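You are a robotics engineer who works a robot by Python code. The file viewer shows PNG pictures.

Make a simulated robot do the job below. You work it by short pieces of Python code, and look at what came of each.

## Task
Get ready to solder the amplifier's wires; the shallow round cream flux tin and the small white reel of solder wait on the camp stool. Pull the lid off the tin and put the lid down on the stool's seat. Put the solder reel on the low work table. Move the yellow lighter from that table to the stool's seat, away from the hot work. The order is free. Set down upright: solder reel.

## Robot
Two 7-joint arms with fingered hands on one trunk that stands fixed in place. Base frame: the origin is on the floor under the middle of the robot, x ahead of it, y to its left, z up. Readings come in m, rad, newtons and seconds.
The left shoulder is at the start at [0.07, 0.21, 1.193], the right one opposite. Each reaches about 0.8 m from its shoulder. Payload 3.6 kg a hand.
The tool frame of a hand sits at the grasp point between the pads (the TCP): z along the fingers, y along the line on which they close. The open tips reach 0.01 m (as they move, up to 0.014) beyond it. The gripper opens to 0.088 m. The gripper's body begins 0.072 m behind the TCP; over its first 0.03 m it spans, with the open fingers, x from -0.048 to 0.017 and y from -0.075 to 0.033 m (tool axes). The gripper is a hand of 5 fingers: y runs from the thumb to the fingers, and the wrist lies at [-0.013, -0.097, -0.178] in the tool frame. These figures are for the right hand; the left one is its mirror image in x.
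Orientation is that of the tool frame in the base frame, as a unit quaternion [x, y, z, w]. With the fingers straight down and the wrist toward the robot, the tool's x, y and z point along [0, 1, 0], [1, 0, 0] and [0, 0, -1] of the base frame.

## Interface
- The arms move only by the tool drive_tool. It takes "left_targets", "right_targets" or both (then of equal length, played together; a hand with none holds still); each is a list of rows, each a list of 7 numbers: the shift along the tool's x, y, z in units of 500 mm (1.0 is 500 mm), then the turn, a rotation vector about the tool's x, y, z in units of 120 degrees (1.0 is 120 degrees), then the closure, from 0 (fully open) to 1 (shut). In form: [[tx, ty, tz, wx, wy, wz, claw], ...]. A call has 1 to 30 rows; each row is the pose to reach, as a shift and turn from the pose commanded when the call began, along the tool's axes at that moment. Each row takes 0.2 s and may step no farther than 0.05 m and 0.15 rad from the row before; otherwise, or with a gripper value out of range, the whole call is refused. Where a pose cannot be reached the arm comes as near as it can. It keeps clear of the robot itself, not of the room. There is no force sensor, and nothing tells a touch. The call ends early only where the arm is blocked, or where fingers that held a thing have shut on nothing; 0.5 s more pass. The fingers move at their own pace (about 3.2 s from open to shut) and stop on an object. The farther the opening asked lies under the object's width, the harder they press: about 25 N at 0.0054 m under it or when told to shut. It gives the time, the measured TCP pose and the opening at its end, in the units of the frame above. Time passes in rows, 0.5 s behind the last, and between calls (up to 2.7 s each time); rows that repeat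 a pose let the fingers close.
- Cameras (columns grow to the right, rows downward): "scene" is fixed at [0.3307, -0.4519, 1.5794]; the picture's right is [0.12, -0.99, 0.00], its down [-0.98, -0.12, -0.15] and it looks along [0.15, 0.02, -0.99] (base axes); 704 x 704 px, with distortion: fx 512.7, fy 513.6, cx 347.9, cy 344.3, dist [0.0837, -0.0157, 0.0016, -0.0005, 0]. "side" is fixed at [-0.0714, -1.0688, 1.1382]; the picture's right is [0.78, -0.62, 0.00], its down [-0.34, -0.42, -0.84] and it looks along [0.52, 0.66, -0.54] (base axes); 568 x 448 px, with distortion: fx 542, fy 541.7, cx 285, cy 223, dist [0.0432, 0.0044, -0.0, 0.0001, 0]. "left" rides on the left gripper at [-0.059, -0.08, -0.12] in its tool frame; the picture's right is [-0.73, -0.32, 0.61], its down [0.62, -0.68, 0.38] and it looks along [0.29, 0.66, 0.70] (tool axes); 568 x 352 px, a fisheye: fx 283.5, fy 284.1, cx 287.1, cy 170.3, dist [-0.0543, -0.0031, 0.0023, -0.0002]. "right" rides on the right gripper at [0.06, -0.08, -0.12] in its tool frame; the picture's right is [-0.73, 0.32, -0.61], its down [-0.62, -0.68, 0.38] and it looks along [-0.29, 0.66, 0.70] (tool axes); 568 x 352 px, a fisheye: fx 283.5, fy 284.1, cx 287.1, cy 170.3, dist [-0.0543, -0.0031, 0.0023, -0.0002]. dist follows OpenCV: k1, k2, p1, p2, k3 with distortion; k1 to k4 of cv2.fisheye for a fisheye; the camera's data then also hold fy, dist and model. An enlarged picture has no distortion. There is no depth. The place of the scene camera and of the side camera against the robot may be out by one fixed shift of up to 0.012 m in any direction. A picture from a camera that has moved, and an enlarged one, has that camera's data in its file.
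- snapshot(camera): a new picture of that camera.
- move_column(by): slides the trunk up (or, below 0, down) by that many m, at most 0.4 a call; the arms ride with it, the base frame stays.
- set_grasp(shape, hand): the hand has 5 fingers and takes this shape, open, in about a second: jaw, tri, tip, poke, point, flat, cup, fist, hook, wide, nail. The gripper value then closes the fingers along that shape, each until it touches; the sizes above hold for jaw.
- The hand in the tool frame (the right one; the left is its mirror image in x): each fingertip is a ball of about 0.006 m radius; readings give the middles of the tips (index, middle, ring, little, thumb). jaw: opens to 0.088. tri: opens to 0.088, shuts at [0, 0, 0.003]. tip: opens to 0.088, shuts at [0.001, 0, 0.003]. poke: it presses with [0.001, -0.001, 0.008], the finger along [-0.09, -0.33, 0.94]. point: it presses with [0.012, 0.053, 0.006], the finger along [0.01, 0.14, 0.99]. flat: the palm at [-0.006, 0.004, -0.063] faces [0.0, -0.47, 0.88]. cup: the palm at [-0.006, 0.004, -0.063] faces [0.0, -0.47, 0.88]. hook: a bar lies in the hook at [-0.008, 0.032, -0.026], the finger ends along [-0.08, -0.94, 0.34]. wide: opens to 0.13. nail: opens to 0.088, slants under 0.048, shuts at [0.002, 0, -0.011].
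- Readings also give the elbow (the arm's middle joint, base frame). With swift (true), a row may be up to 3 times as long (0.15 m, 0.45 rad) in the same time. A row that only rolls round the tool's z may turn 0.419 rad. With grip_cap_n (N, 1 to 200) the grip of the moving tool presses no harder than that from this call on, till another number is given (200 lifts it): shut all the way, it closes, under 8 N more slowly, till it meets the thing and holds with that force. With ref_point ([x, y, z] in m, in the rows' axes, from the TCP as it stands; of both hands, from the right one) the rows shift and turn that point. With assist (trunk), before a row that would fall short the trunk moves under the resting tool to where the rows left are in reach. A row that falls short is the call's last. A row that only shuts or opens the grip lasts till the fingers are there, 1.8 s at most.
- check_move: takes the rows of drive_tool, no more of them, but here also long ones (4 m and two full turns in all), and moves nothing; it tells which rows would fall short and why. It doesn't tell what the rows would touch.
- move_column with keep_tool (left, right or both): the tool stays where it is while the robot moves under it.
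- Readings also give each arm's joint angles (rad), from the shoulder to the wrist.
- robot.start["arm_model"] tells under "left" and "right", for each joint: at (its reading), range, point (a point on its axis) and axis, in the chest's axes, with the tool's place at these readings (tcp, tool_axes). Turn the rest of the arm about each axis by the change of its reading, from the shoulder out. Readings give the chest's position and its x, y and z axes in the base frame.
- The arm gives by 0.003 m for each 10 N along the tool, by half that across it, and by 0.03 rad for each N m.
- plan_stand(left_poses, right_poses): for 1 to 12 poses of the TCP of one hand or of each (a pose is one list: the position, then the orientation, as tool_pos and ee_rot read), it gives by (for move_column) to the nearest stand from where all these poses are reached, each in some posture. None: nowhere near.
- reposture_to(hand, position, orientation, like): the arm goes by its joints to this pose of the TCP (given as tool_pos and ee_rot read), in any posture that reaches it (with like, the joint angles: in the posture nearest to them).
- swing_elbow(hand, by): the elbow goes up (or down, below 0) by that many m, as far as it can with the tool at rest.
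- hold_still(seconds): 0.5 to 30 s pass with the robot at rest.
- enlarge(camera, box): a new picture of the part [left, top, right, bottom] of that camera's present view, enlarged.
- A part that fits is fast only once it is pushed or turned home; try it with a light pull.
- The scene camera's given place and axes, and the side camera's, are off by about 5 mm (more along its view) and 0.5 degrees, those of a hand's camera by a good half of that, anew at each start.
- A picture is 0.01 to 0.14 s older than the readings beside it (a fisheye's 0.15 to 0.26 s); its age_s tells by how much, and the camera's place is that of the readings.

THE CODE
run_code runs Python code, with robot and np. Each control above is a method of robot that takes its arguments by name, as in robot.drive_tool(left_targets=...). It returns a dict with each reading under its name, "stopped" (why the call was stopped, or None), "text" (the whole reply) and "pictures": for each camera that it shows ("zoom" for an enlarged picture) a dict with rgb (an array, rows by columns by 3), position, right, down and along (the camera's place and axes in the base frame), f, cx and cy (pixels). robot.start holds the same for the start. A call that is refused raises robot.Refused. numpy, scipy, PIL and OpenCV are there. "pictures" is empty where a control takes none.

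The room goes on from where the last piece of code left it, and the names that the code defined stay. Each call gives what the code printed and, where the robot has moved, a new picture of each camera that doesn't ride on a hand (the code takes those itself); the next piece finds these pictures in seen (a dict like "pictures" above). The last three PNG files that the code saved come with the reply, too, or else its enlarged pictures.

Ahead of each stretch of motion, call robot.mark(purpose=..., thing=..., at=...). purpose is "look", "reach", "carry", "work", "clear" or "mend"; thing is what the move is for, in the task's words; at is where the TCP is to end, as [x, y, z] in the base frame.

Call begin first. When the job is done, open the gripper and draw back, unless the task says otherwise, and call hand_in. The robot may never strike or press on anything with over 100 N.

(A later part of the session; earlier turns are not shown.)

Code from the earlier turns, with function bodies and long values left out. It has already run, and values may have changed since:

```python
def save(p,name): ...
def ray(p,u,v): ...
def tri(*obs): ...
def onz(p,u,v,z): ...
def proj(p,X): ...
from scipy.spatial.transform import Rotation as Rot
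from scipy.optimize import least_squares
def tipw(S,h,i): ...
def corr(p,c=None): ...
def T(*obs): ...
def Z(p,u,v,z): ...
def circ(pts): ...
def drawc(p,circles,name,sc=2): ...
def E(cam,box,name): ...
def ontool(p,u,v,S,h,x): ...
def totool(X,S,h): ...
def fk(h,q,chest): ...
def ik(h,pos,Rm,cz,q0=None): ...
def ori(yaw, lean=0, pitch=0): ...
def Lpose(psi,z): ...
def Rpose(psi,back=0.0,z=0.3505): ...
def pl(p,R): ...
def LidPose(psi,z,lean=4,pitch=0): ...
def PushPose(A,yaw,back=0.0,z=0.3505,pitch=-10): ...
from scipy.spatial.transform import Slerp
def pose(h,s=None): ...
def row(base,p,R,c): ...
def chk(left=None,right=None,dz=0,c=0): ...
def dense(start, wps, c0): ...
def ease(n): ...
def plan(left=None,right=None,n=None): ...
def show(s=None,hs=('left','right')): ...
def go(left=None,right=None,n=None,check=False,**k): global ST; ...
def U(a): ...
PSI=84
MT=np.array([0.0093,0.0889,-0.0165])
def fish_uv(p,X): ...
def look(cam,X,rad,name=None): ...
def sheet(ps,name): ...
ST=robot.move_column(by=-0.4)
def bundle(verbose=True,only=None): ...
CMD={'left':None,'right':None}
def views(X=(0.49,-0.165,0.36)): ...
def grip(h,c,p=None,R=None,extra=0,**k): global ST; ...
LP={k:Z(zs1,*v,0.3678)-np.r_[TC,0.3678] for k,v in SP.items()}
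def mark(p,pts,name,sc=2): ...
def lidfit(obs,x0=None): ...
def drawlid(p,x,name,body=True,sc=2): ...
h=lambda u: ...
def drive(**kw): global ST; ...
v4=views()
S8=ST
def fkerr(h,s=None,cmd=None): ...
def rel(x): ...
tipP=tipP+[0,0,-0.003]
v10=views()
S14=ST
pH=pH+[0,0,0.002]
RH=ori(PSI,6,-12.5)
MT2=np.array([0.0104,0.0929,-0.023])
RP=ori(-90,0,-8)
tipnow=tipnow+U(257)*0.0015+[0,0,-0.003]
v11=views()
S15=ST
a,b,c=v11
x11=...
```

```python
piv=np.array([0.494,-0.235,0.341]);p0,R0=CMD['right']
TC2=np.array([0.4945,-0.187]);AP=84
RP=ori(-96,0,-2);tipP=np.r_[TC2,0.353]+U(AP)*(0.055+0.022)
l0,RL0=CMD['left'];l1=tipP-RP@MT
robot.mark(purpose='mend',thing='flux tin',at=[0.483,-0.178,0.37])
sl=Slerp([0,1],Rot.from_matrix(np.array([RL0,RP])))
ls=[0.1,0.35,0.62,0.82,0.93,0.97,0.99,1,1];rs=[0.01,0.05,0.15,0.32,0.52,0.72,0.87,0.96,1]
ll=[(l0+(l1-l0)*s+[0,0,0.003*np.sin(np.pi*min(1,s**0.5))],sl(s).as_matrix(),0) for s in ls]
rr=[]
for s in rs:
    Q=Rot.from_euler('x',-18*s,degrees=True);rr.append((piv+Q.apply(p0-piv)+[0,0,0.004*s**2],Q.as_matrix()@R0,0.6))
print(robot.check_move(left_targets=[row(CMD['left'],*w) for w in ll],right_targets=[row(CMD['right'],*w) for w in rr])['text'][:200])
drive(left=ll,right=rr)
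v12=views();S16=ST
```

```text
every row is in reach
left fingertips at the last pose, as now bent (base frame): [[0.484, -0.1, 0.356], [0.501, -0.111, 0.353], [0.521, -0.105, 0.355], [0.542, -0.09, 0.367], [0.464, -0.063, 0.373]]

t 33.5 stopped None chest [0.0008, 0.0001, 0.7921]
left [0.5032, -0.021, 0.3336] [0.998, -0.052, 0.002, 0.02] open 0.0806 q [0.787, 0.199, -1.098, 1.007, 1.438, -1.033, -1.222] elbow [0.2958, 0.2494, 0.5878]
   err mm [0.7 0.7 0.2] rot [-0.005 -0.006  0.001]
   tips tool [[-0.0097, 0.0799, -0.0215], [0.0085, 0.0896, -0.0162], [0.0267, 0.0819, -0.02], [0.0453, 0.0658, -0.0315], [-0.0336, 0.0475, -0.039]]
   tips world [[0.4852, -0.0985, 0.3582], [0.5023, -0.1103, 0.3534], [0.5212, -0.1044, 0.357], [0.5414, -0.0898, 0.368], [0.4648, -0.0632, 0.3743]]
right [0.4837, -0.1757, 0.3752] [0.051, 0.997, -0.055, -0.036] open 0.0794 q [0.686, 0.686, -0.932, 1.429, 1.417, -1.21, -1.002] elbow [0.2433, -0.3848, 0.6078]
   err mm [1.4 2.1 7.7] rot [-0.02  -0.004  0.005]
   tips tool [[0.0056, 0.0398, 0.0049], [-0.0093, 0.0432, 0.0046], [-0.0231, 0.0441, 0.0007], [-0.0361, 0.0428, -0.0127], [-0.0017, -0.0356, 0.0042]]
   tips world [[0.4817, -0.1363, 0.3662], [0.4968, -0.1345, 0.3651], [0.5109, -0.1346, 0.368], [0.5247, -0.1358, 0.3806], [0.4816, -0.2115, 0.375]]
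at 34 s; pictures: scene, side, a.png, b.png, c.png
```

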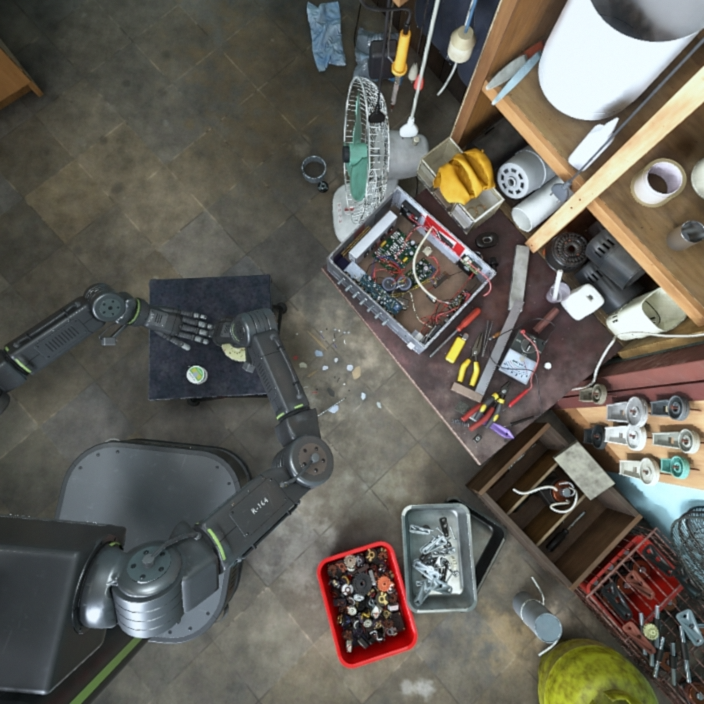

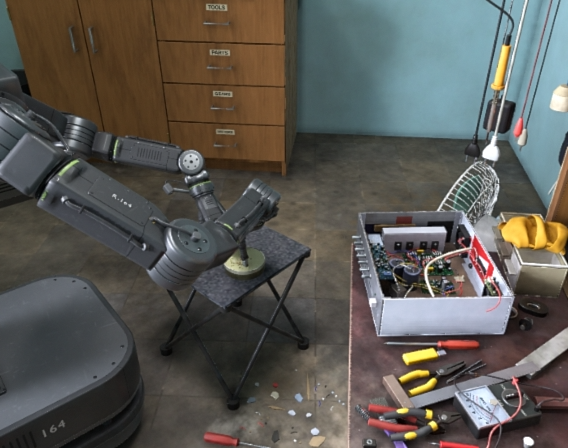

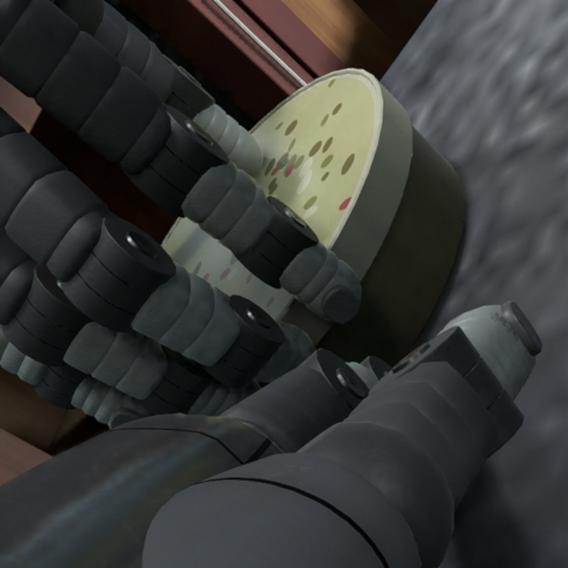

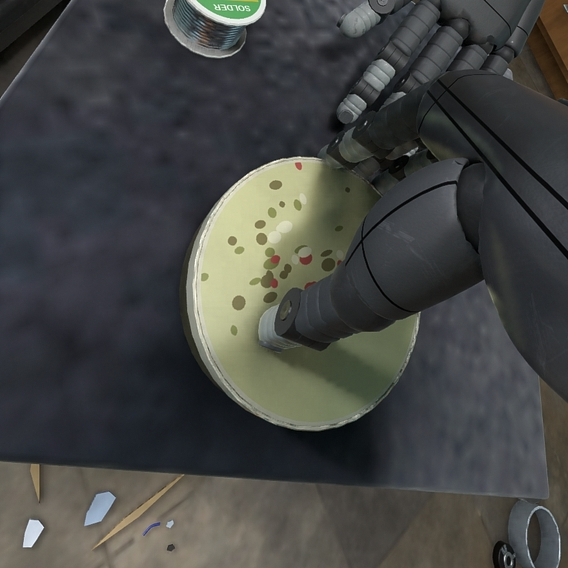

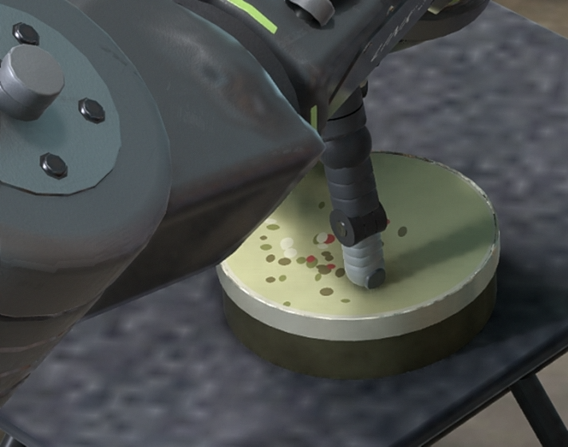

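```python
PSI=88
RG=ori(PSI,6,-4.5);pG=np.r_[TC2,0.3625]-ori(PSI)@np.array([-0.011,-0.002,0])
p0,R0=CMD['right']
robot.mark(purpose='mend',thing='lid of the flux tin',at=pG.tolist())
go(right=[(p0+[0,0,0.012],R0,0.3,2),(pG+[0,0,0.012],RG,0.08,4)],n=7)
v13=views();S17=ST
```

```text
t 35.5 stopped None chest [0.0024, 0.0008, 0.7922]
right [0.4845, -0.1842, 0.3743] [0.014, 0.998, 0.041, -0.053] open 0.1223 q [0.672, 0.688, -0.887, 1.285, 1.677, -1.236, -1.286] elbow [0.2455, -0.3871, 0.6077]
   err mm [ 0.9  0.4 -0.2] rot [0.002 0.003 0.003]
   tips tool [[0.0047, 0.0649, -0.0084], [-0.0092, 0.0648, -0.007], [-0.0231, 0.0662, -0.0098], [-0.0366, 0.06, -0.0262], [0.0006, -0.0667, -0.0098]]
   tips world [[0.4828, -0.1201, 0.3883], [0.4965, -0.1204, 0.3855], [0.5106, -0.1196, 0.3869], [0.5256, -0.1275, 0.4012], [0.4828, -0.2515, 0.3787]]
at 36 s; pictures: scene, side, a.png, b.png, c.png
```

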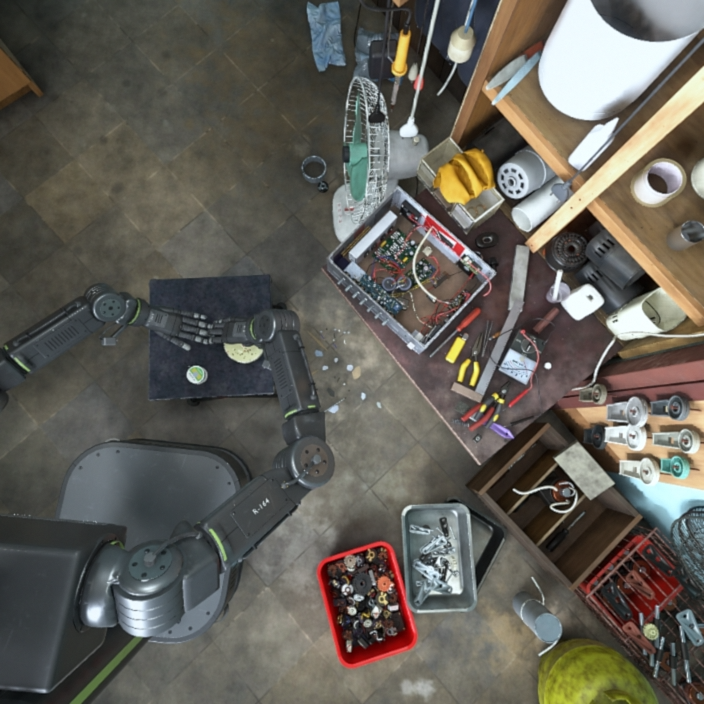

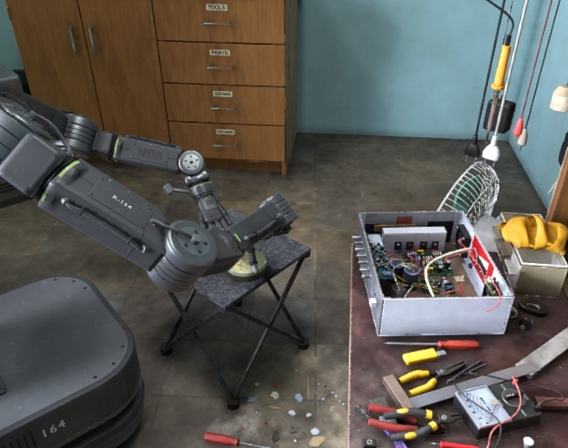

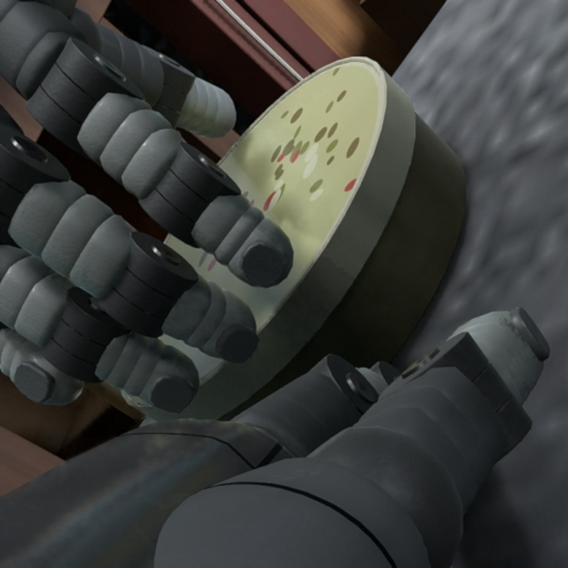

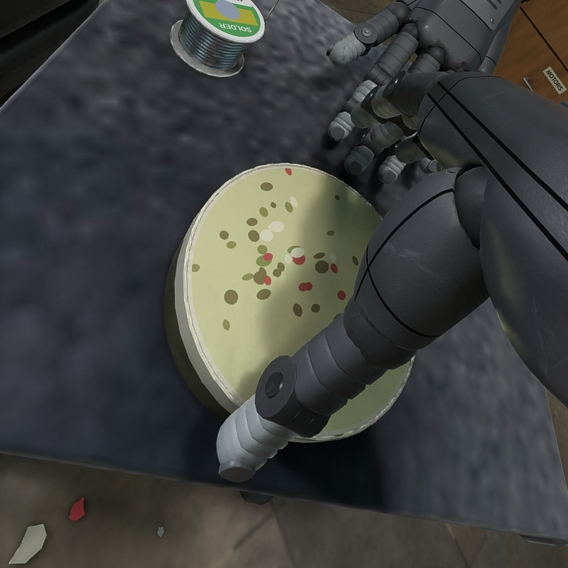

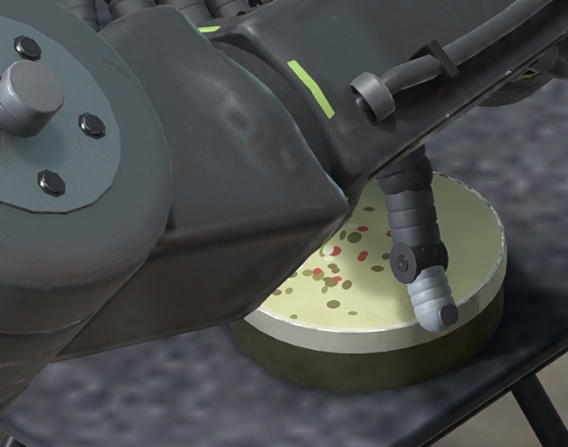

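```python
a,b,c=v13
x13=lidfit([(b,'A',288.5,171.5),(b,'B',341.5,295),(b,'C',231,297),(b,'D',267,186.5),(b,'F',196,268),(b,'G',226.5,325),(b,'E',337,197),(c,'C',333.5,304.5),(c,'G',352.5,313),(c,'F',293.5,317),(c,'B',383,236.5),(a,'A',350,185),(a,'D',352.5,148),(a,'C',296,115.5)])
rel(x13);drawlid(a,x13,'a.png')
for n,uv,x in [('iPIP',(103,73),0.011),('iDIP',(213,171),0.011),('mPIP',(27,150),-0.003),('mDIP',(166,255),-0.003)]: print(n,ontool(a,*uv,ST,'right',x))
for s,v,uv in [(S17,v13,(274,384)),(S8,v4,(233,368)),(S14,v10,(247,373)),(S15,v11,(300,316)),(S16,v12,(286,311))]:
    print(s['right_fingertips'][4],ontool(v[1],*uv,s,'right',0.0055))
```

```text
lid [ 0.4939 -0.1927  0.3671] [1.4 1.5 0.7] res mm 1.73
left 0 rad 0.094 ang 95.0 z -0.0133
left 1 rad 0.0822 ang 84.0 z -0.0173
left 2 rad 0.0918 ang 72.0 z -0.0133
left 4 rad 0.1327 ang 102.0 z 0.0013
right 0 rad 0.074 ang 98.0 z 0.0192
right 1 rad 0.0727 ang 88.0 z 0.0167
right 2 rad 0.0753 ang 77.0 z 0.0185
right 4 rad 0.0596 ang -102.0 z 0.0127
0 [ 0.5415 -0.1914  0.3398]
90 [ 0.4926 -0.1438  0.3423]
180 [ 0.4449 -0.1927  0.3424]
270 [ 0.4938 -0.2404  0.3399]
iPIP [ 0.011   0.0448 -0.0379]
iDIP [ 0.011   0.0602 -0.0183]
mPIP [-0.003   0.0614 -0.0425]
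mDIP [-0.003   0.0701 -0.0191]
[0.0006, -0.0667, -0.0098] [ 0.0055 -0.0528 -0.0219]
[-0.0004, -0.0554, -0.0012] [ 0.0055 -0.0461 -0.0099]
[0.0009, -0.0585, -0.0016] [ 0.0055 -0.0481 -0.013 ]
[-0.001, -0.0382, 0.0041] [ 0.0055 -0.038  -0.0103]
[-0.0017, -0.0356, 0.0042] [ 0.0055 -0.0363 -0.0115]
at 36 s; pictures: a.png
```

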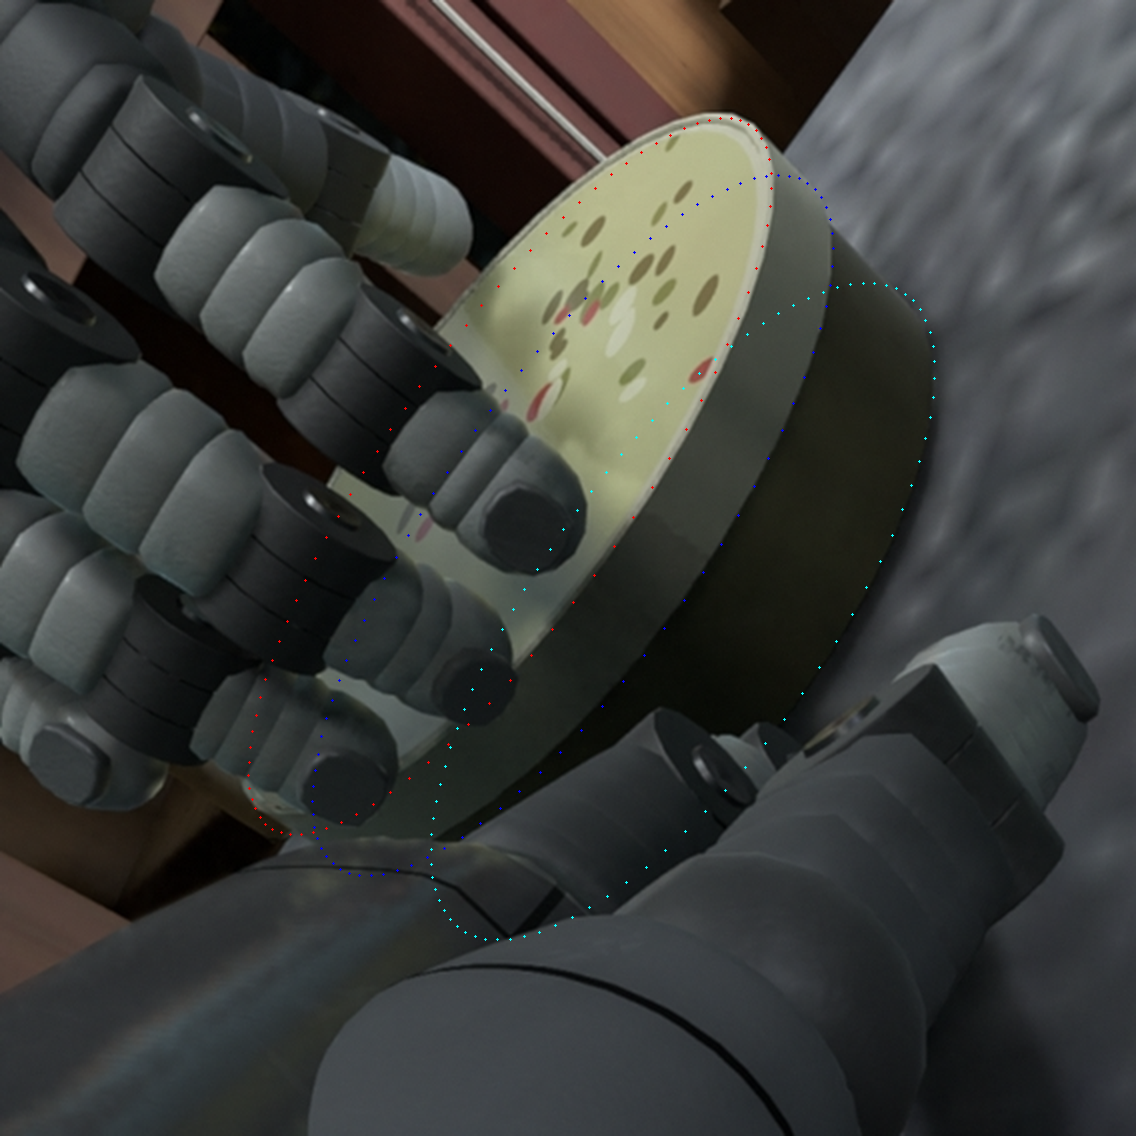

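```python
TC2=np.array([0.494,-0.1925])
pG=np.r_[TC2,0.3615]-ori(PSI)@np.array([-0.011,-0.002,0])-[0.001,0,0]
robot.mark(purpose='reach',thing='lid of the flux tin',at=pG.tolist())
p0=CMD['right'][0];d=pG-p0
rr=[(p0+d*[0.4,0.4,0.15],RG,0.08),(p0+d*[0.85,0.85,0.5],RG,0.08),(p0+d*[1,1,0.85],RG,0.08),(pG,RG,0.1)]+[(pG,RG,0.45)]*6
t0=tipP.copy();tipP=np.r_[TC2,0.3512]+U(AP)*0.057
ll=[(t0+(tipP-t0)*s-RP@MT,RP,0) for s in (0.01,0.02,0.04,0.06,0.1,0.25,0.45,0.68,0.88,1)]
drive(left=ll,right=rr)
v14=views();S18=ST
```

```text
t 38.2 stopped None chest [0.0034, -0.0006, 0.793]
left [0.5008, -0.0477, 0.3311] [0.998, -0.052, 0.003, 0.02] open 0.0806 q [0.808, 0.143, -1.14, 0.962, 1.443, -1.0, -1.199] elbow [0.3028, 0.227, 0.5898]
   err mm [ 0.9 -0.6 -0.5] rot [-0.006 -0.008  0.001]
   tips tool [[-0.0097, 0.0799, -0.0215], [0.0085, 0.0896, -0.0162], [0.0267, 0.0819, -0.02], [0.0453, 0.0658, -0.0315], [-0.0336, 0.0475, -0.039]]
   tips world [[0.4828, -0.1252, 0.3557], [0.4999, -0.137, 0.3509], [0.5188, -0.1311, 0.3545], [0.5389, -0.1165, 0.3655], [0.4623, -0.0898, 0.3717]]
right [0.4823, -0.1902, 0.3644] [0.014, 0.998, 0.037, -0.053] open 0.0854 q [0.661, 0.682, -0.887, 1.253, 1.674, -1.234, -1.319] elbow [0.239, -0.3857, 0.6039]
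   err mm [ 0.2 -0.1  2.9] rot [-0.006  0.003  0.003]
   tips tool [[0.0055, 0.0465, 0.0027], [-0.0086, 0.0479, 0.0036], [-0.0241, 0.0479, -0.0003], [-0.0356, 0.0436, -0.0145], [0.0035, -0.0559, -0.0009]]
   tips world [[0.478, -0.1435, 0.3657], [0.492, -0.1424, 0.3634], [0.5078, -0.1431, 0.3656], [0.5206, -0.1487, 0.3781], [0.4771, -0.2459, 0.3616]]
at 38 s; pictures: scene, side, a.png, b.png, c.png
```

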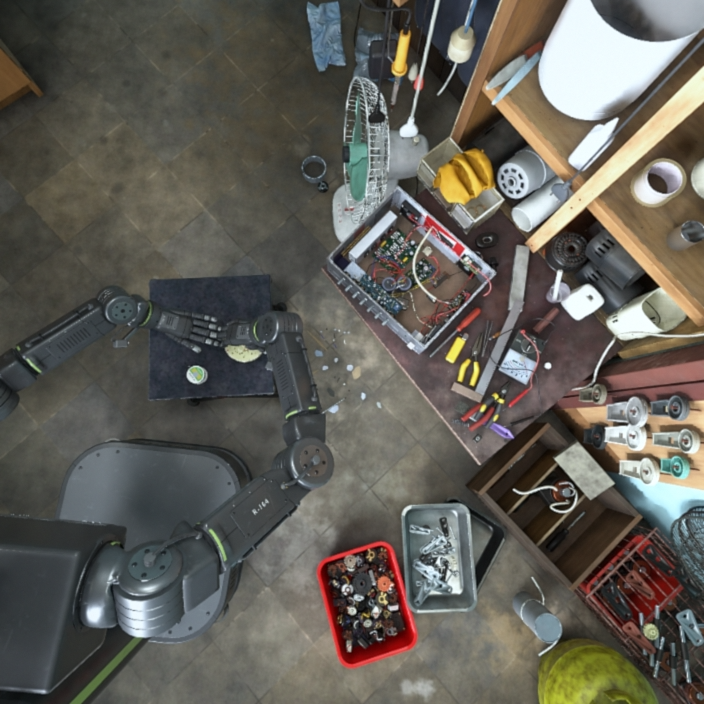

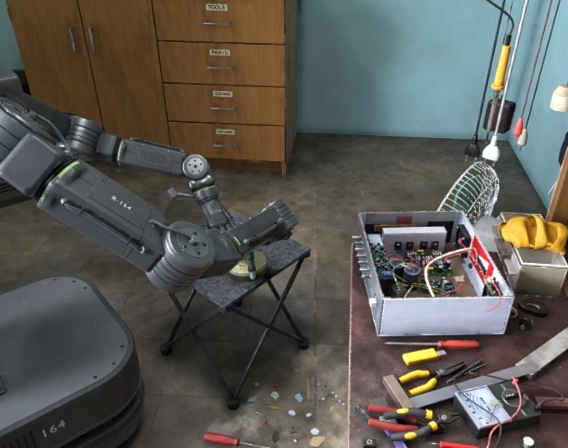

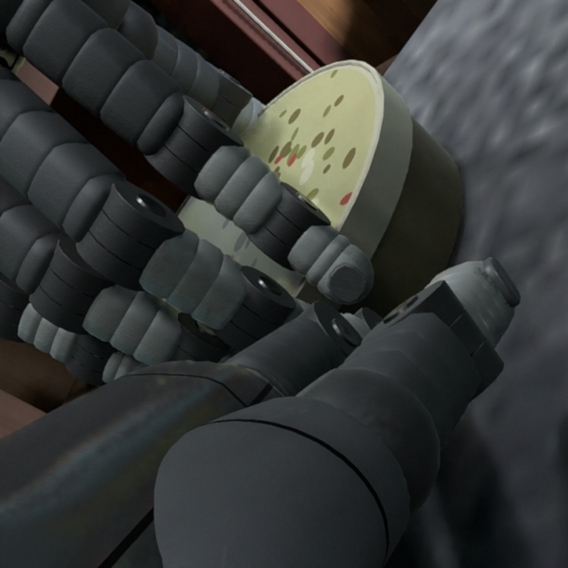

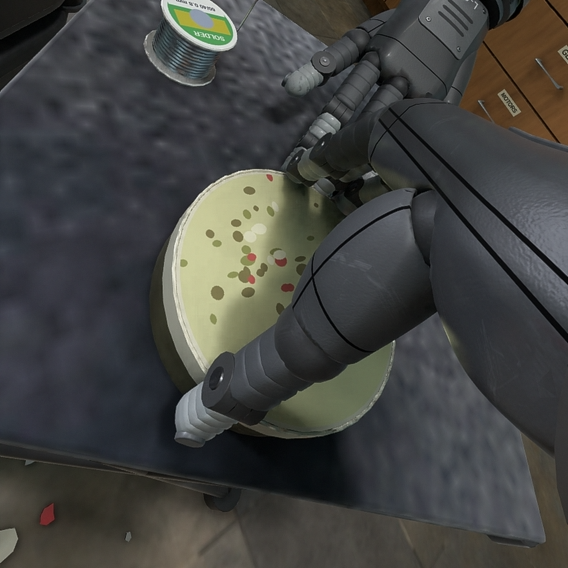

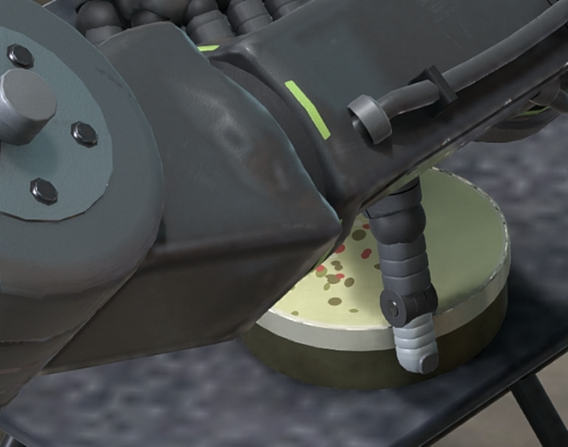

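```python
tipP=tipP+U(259)*0.016
pH=pG+[0,0,0.004]
robot.mark(purpose='work',thing='lid of the flux tin',at=pH.tolist())
go(left=[(tipP-RP@MT,RP,0)],right=[(pH,RG,0.5)],n=5)
v15=views();S19=ST
```

```text
t 39.8 stopped None chest [0.0036, -0.0006, 0.793]
left [0.4989, -0.0595, 0.3306] [0.998, -0.052, 0.0, 0.022] open 0.0806 q [0.81, 0.113, -1.143, 0.944, 1.433, -0.995, -1.189] elbow [0.2987, 0.2208, 0.5885]
   err mm [ 2.   3.3 -1. ] rot [-0.009 -0.001  0.001]
   tips tool [[-0.0097, 0.0799, -0.0215], [0.009, 0.085, -0.0111], [0.0267, 0.0819, -0.02], [0.0453, 0.0658, -0.0315], [-0.0336, 0.0475, -0.039]]
   tips world [[0.481, -0.1369, 0.3556], [0.499, -0.1444, 0.3454], [0.517, -0.1428, 0.3542], [0.5372, -0.1282, 0.3651], [0.4606, -0.1015, 0.3716]]
right [0.481, -0.1933, 0.3646] [0.017, 0.998, 0.035, -0.054] open 0.0856 q [0.66, 0.693, -0.883, 1.262, 1.672, -1.234, -1.311] elbow [0.2396, -0.3895, 0.6077]
   err mm [-1.1 -3.2 -0.9] rot [-0.01   0.005 -0.003]
   tips tool [[0.0061, 0.0454, 0.0042], [-0.0085, 0.0456, 0.0032], [-0.0234, 0.0461, 0.0011], [-0.0356, 0.0436, -0.0145], [0.0008, -0.0579, -0.0026]]
   tips world [[0.4762, -0.1476, 0.3642], [0.4908, -0.1479, 0.3636], [0.5059, -0.148, 0.3641], [0.5196, -0.1519, 0.3781], [0.4783, -0.2512, 0.3633]]
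at 40 s; pictures: scene, side, a.png, b.png, c.png
```

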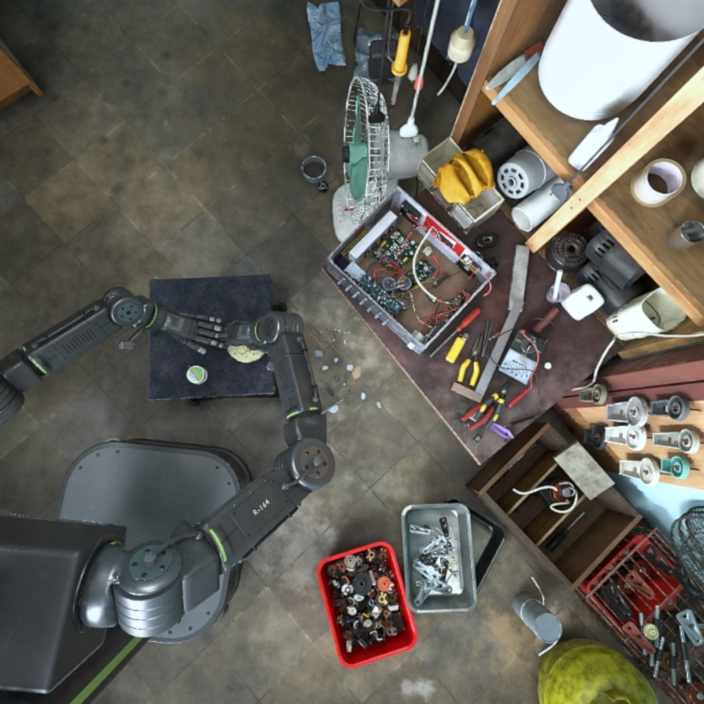

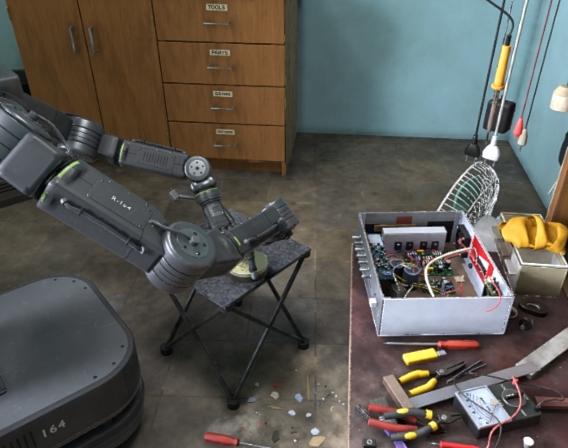

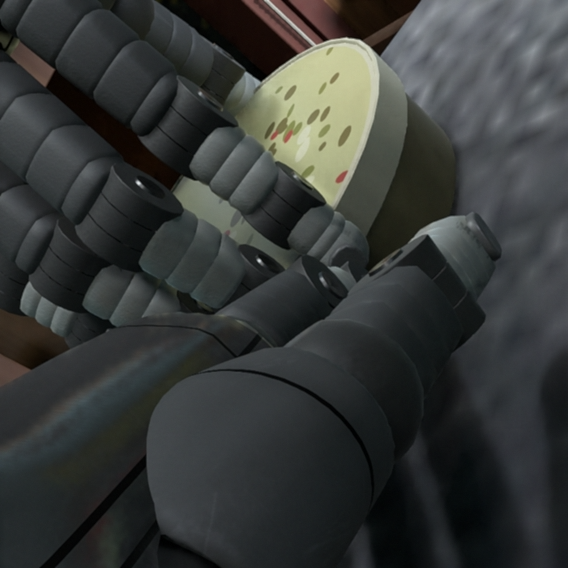

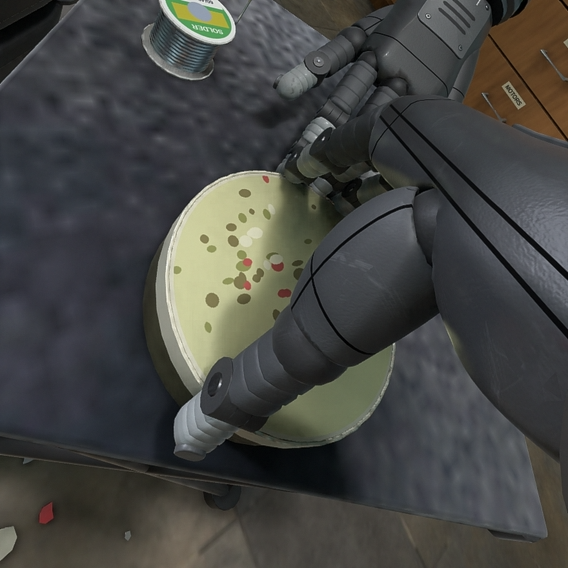

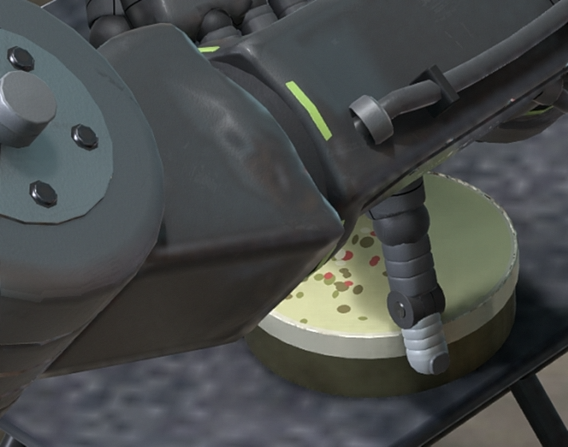

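```python
t0=tipP.copy();tipP=tipP+U(259)*0.005
p0=pH.copy();pH=pH+[0,0,0.0055];RH=ori(PSI,6,-7)
robot.mark(purpose='work',thing='lid of the flux tin',at=pH.tolist())
ll=[(t0+(tipP-t0)*s-RP@MT,RP,0) for s in (0.4,0.85,1,1,1)]
rr=[(p0+(pH-p0)*s,ori(PSI,6,-4.5-2.5*s),0.5) for s in (0.05,0.2,0.5,0.8,1)]
drive(left=ll,right=rr)
v16=views();S20=ST
```

```text
t 41.5 stopped None chest [0.0038, -0.0008, 0.793]
left [0.4987, -0.0639, 0.3291] [0.999, -0.049, 0.0, 0.018] open 0.0806 q [0.812, 0.099, -1.147, 0.929, 1.422, -0.99, -1.178] elbow [0.3002, 0.2136, 0.5892]
   err mm [ 2.8  3.8 -2.5] rot [-0.001 -0.002  0.007]
   tips tool [[-0.0097, 0.0799, -0.0215], [0.0118, 0.0864, -0.0167], [0.0267, 0.0819, -0.02], [0.0453, 0.0658, -0.0315], [-0.0336, 0.0475, -0.039]]
   tips world [[0.4813, -0.1416, 0.3534], [0.502, -0.1504, 0.3489], [0.5173, -0.1472, 0.3521], [0.5374, -0.1326, 0.363], [0.4607, -0.1065, 0.3697]]
right [0.4819, -0.1938, 0.3702] [0.014, 0.997, 0.056, -0.052] open 0.0844 q [0.648, 0.7, -0.859, 1.26, 1.712, -1.244, -1.344] elbow [0.2344, -0.3919, 0.6054]
   err mm [-0.2 -3.7 -0.8] rot [-0.012  0.002  0.001]
   tips tool [[0.0055, 0.0379, 0.0051], [-0.0092, 0.0427, 0.005], [-0.0231, 0.0426, 0.0017], [-0.0356, 0.0436, -0.0145], [0.0007, -0.0597, -0.0032]]
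   tips world [[0.4772, -0.1555, 0.3699], [0.492, -0.151, 0.369], [0.5061, -0.1518, 0.3708], [0.5202, -0.1529, 0.3856], [0.4795, -0.2534, 0.3669]]
at 41 s; pictures: scene, side, a.png, b.png, c.png
```

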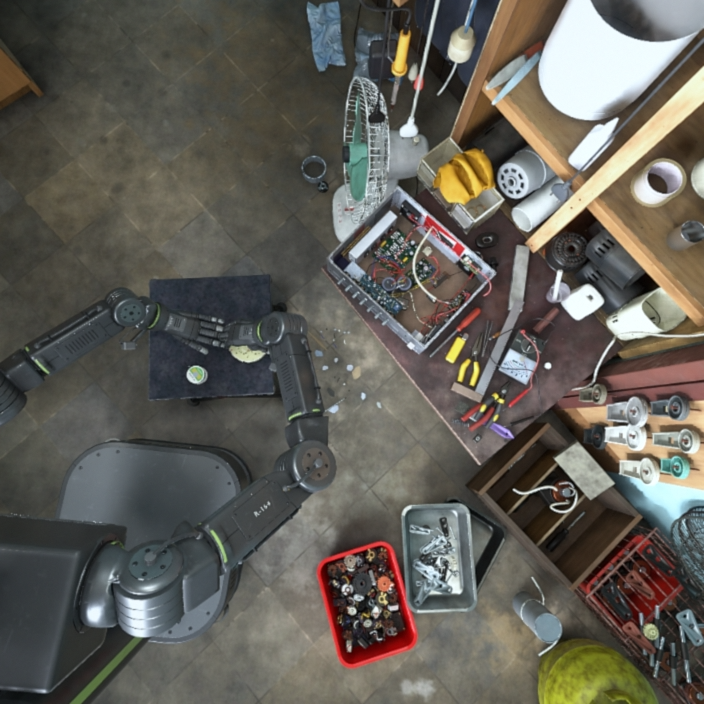

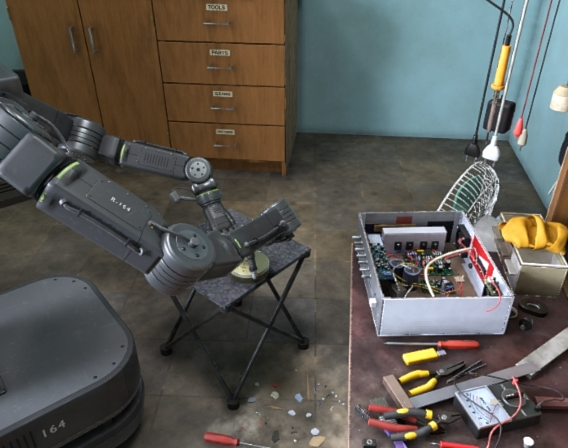

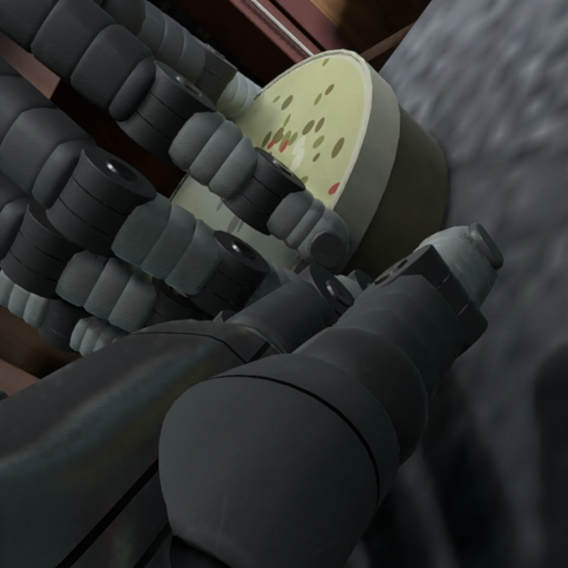

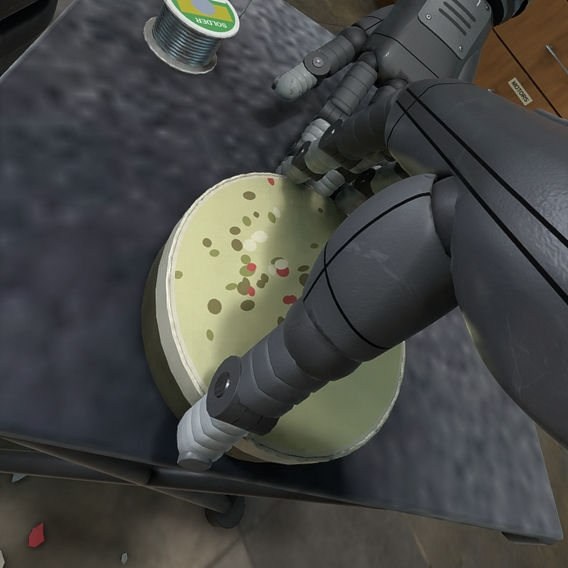

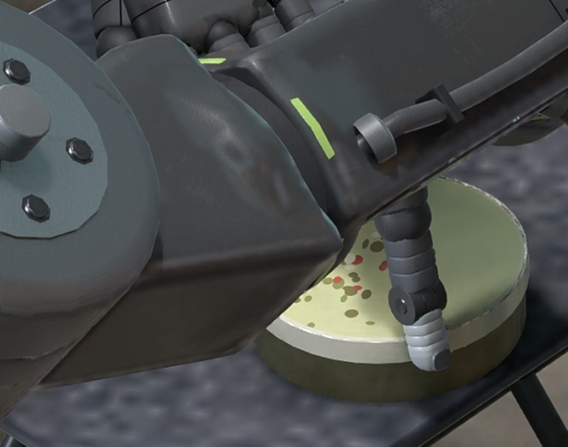

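```python
d=look('scene',[0.495,-0.13,0.365],0.06,'a.png')
e=look('right',[0.495,-0.135,0.36],0.035,'b.png')
a,b,c=v16
x16=lidfit([(b,'A',271,181),(b,'C',214.5,306),(b,'D',249,196),(b,'F',179,274.5),(b,'G',210,335.5),(c,'C',352,314.5),(c,'G',370,322.5),(c,'F',311,326),(a,'A',334,188),(a,'D',337,149),(a,'C',287,102)])
rel(x16);drawlid(a,x16,'c.png')
```

```text
lid [ 0.4965 -0.2011  0.3663] [ 1.  -0.5 -1.8] res mm 1.39
left 0 rad 0.0612 ang 106.0 z -0.0137
left 1 rad 0.0507 ang 86.0 z -0.0183
left 2 rad 0.0575 ang 71.0 z -0.0153
left 4 rad 0.1013 ang 112.0 z 0.0021
right 0 rad 0.0497 ang 115.0 z 0.003
right 1 rad 0.0504 ang 97.0 z 0.0019
right 2 rad 0.0503 ang 81.0 z 0.0036
right 4 rad 0.055 ang -106.0 z 0.0016
0 [ 0.545  -0.2022  0.3407]
90 [ 0.4983 -0.1524  0.3411]
180 [ 0.4485 -0.1992  0.3399]
270 [ 0.4953 -0.249   0.3395]
at 41 s; pictures: a.png, b.png, c.png
```

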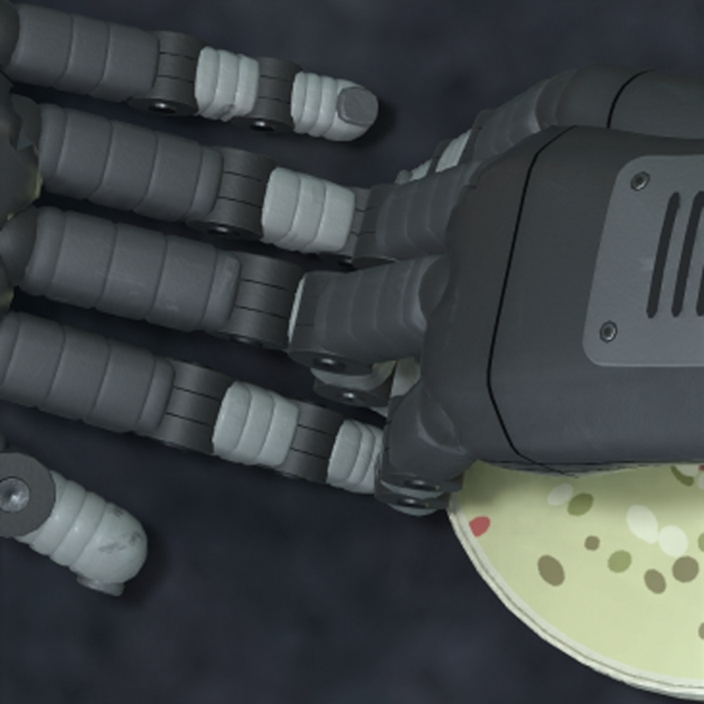

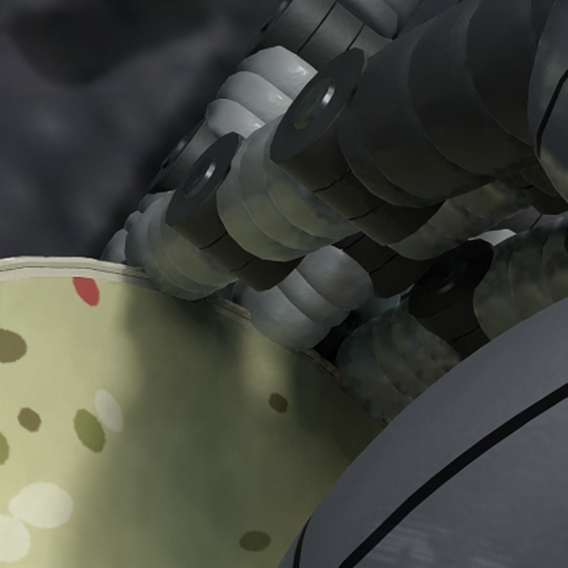

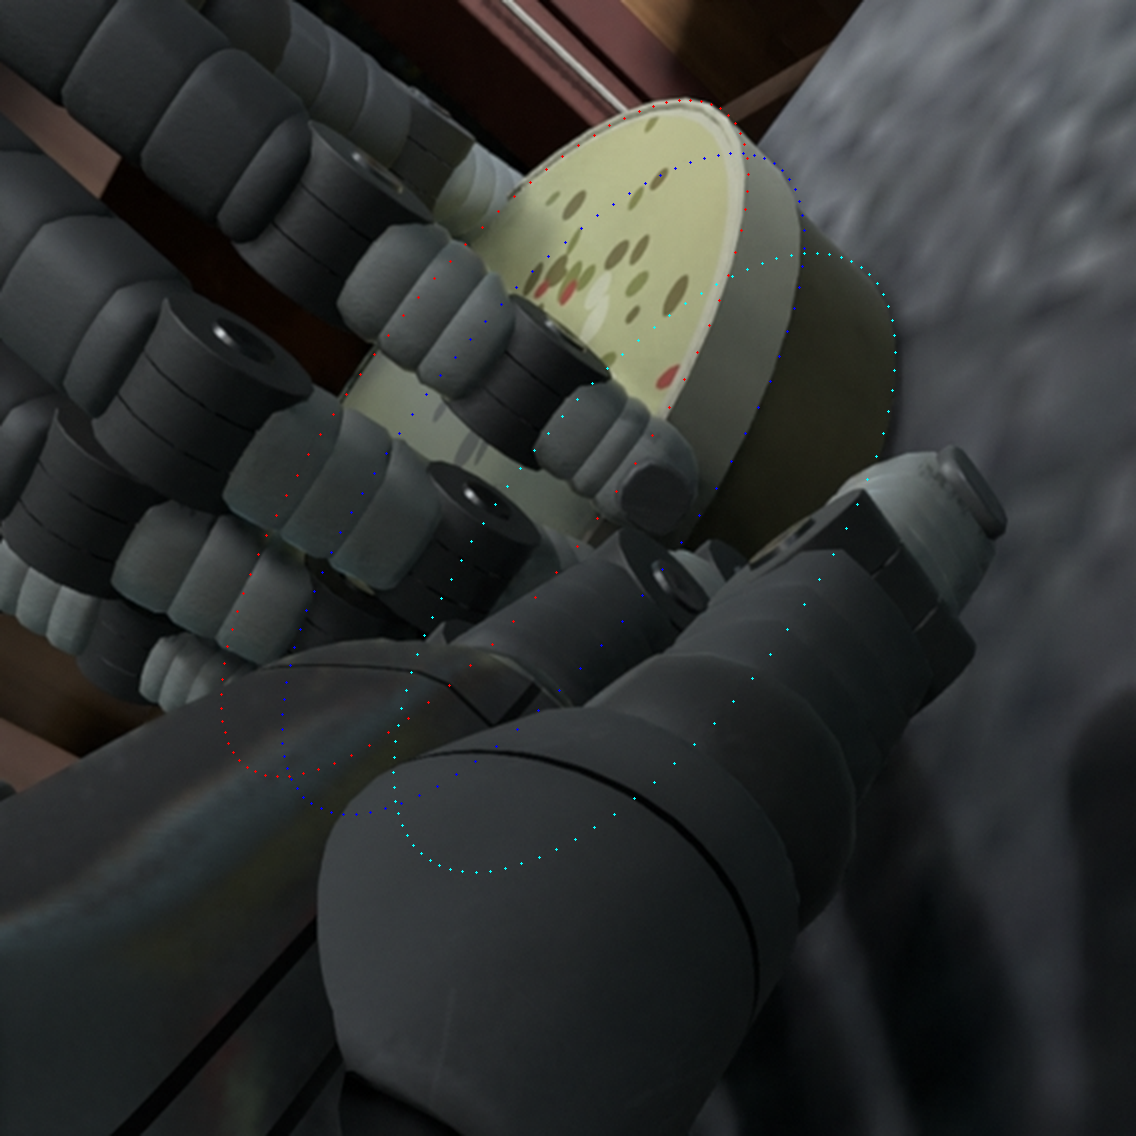

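```python
TC2=np.array([0.497,-0.198])
RG=ori(PSI,7,8);pG=np.r_[TC2,0.3602]-ori(PSI)@np.array([-0.015,0.0095,0])
robot.mark(purpose='mend',thing='lid of the flux tin',at=pG.tolist())
l0,RL0=CMD['left'];p0,R0=CMD['right']
RP=ori(-96,0,-11);tipP=np.r_[TC2,0.352]+U(85)*(0.055+0.033)
go(left=[(l0+U(79)*0.022,RL0,0,3),(tipP-RP@MT,RP,0,5)],right=[(p0+[0,-0.003,0.002],R0,0.2,2),(p0+[0,-0.006,0.008],ori(PSI,6,-4),0.0,2.5),(pG+[0,0,0.018],RG,0.0,3.5)],n=9)
v17=views();S21=ST
```

```text
t 43.9 stopped None chest [0.0033, -0.0003, 0.7927]
left [0.5051, -0.0266, 0.3173] [0.994, -0.052, -0.004, 0.098] open 0.0806 q [0.747, 0.155, -1.004, 0.84, 1.609, -1.033, -1.491] elbow [0.2887, 0.2344, 0.5798]
   err mm [ 0.9 -0.9 -1.5] rot [-0.005 -0.002  0.   ]
   tips tool [[-0.0097, 0.0799, -0.0215], [0.0089, 0.0899, -0.0168], [0.0267, 0.0819, -0.02], [0.0453, 0.0658, -0.0315], [-0.0336, 0.0475, -0.039]]
   tips world [[0.4876, -0.0993, 0.354], [0.505, -0.1119, 0.3513], [0.5236, -0.1054, 0.353], [0.544, -0.0894, 0.3611], [0.4675, -0.0619, 0.3647]]
right [0.4805, -0.2088, 0.3774] [0.02, 0.996, -0.066, -0.062] open 0.1199 q [0.777, 0.742, -1.042, 1.365, 1.55, -1.248, -1.105] elbow [0.2529, -0.3993, 0.6269]
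   err mm [-1.2 -1.8 -0.8] rot [ 0.005 -0.     0.003]
   tips tool [[0.0049, 0.0712, -0.0101], [-0.0097, 0.0714, -0.0107], [-0.0226, 0.0706, -0.0139], [-0.0375, 0.0652, -0.0311], [0.0006, -0.0714, -0.0123]]
   tips world [[0.4792, -0.1367, 0.3784], [0.4937, -0.1372, 0.3772], [0.5069, -0.1382, 0.3789], [0.5237, -0.142, 0.3947], [0.4792, -0.2779, 0.3991]]
at 45 s; pictures: scene, side, a.png, b.png, c.png
```

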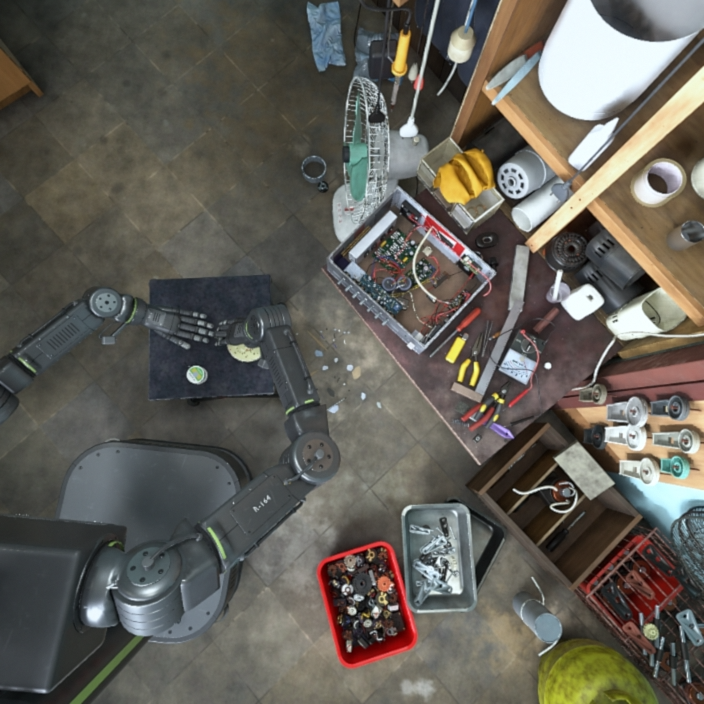

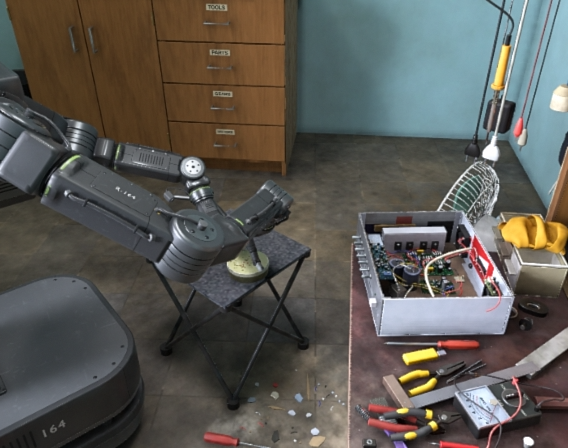

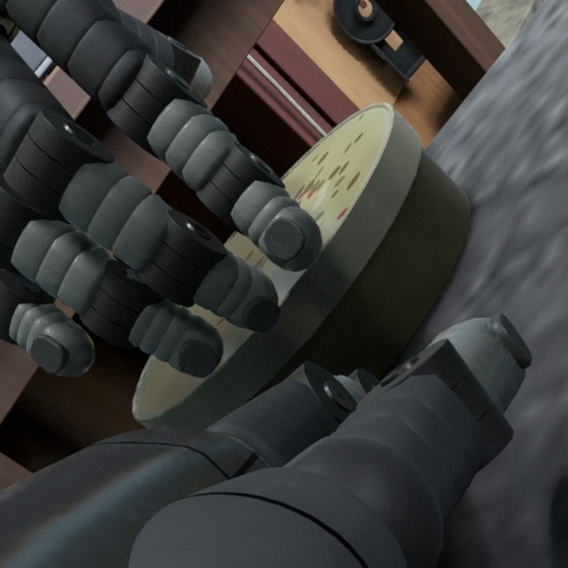

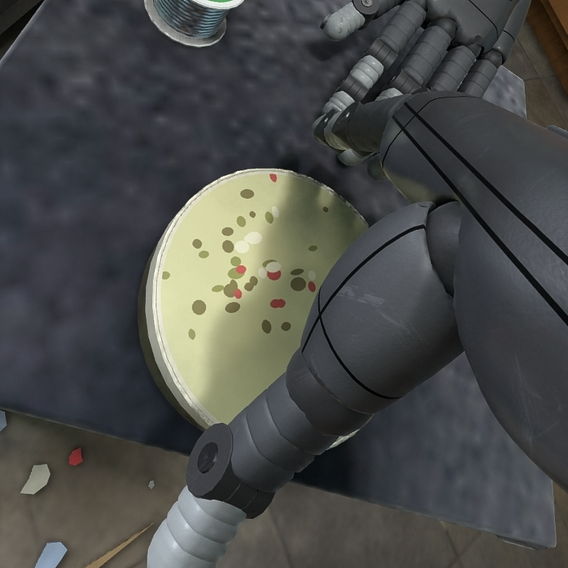

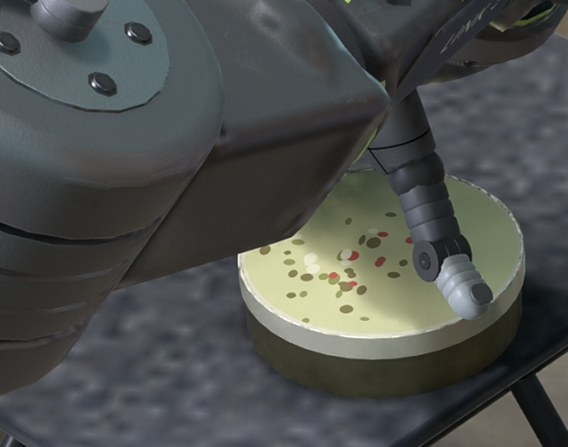

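```python
def flatfit(obs,z=0.3678):
    W=np.array([Z(p,u,v,z)[:2] for p,k,u,v in obs]);L=np.array([LP[k][:2] for p,k,u,v in obs])
    f=lambda x:(Rot.from_euler('z',x[2]).apply(np.c_[L,np.zeros(len(L))])[:,:2]+x[:2]-W).ravel()
    s=least_squares(f,[0.49,-0.19,0]);print('flat',s.x[:2].round(4),np.degrees(s.x[2]).round(1),np.abs(s.fun).max().round(4));return s.x
a,b,c=v17
x=flatfit([(c,'C',346,309.5),(c,'G',363,319),(c,'F',306,320),(c,'D',265,250.5),(c,'B',410,239.5)])
flatfit([(b,'A',273,177.5),(b,'C',198.5,307.5),(b,'D',247,194),(b,'F',166,275),(b,'G',192,334),(b,'E',325,209)])
TC2=x[:2].copy()
pG=np.r_[TC2,0.3598]-ori(PSI)@np.array([-0.015,0.011,0])+[0,0.0007,0]
robot.mark(purpose='reach',thing='lid of the flux tin',at=pG.tolist())
p0=CMD['right'][0];d=pG-p0
rr=[(p0+d*[0.4,0.4,0.15],RG,0.0),(p0+d*[0.85,0.85,0.5],RG,0.0),(p0+d*[1,1,0.85],RG,0.0),(pG,RG,0.0)]+[(pG,RG,c_) for c_ in (0.03,0.06,0.09,0.12,0.15,0.18)]
drive(right=rr,grip_cap_n=2)
v18=views();S22=ST
```

```text
flat [ 0.4964 -0.2016] -3.1 0.0005
flat [ 0.497  -0.2016] -3.2 0.0003
t 50.0 stopped None chest [0.0033, -0.0003, 0.7927]
right [0.4815, -0.2116, 0.3603] [0.02, 0.996, -0.066, -0.062] open 0.1089 q [0.757, 0.719, -1.042, 1.304, 1.548, -1.229, -1.155] elbow [0.2513, -0.3924, 0.6231]
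   err mm [ 0.5 -0.2  0.5] rot [ 0.005 -0.     0.003]
   tips tool [[0.0052, 0.059, -0.0043], [-0.0092, 0.0612, -0.0031], [-0.023, 0.0595, -0.0052], [-0.0359, 0.0564, -0.0225], [-0.0003, -0.0569, -0.003]]
   tips world [[0.4788, -0.1524, 0.3573], [0.4929, -0.151, 0.354], [0.5068, -0.1531, 0.3547], [0.5217, -0.1546, 0.3705], [0.4804, -0.2676, 0.3708]]
at 50 s; pictures: scene, side, a.png, b.png, c.png
```

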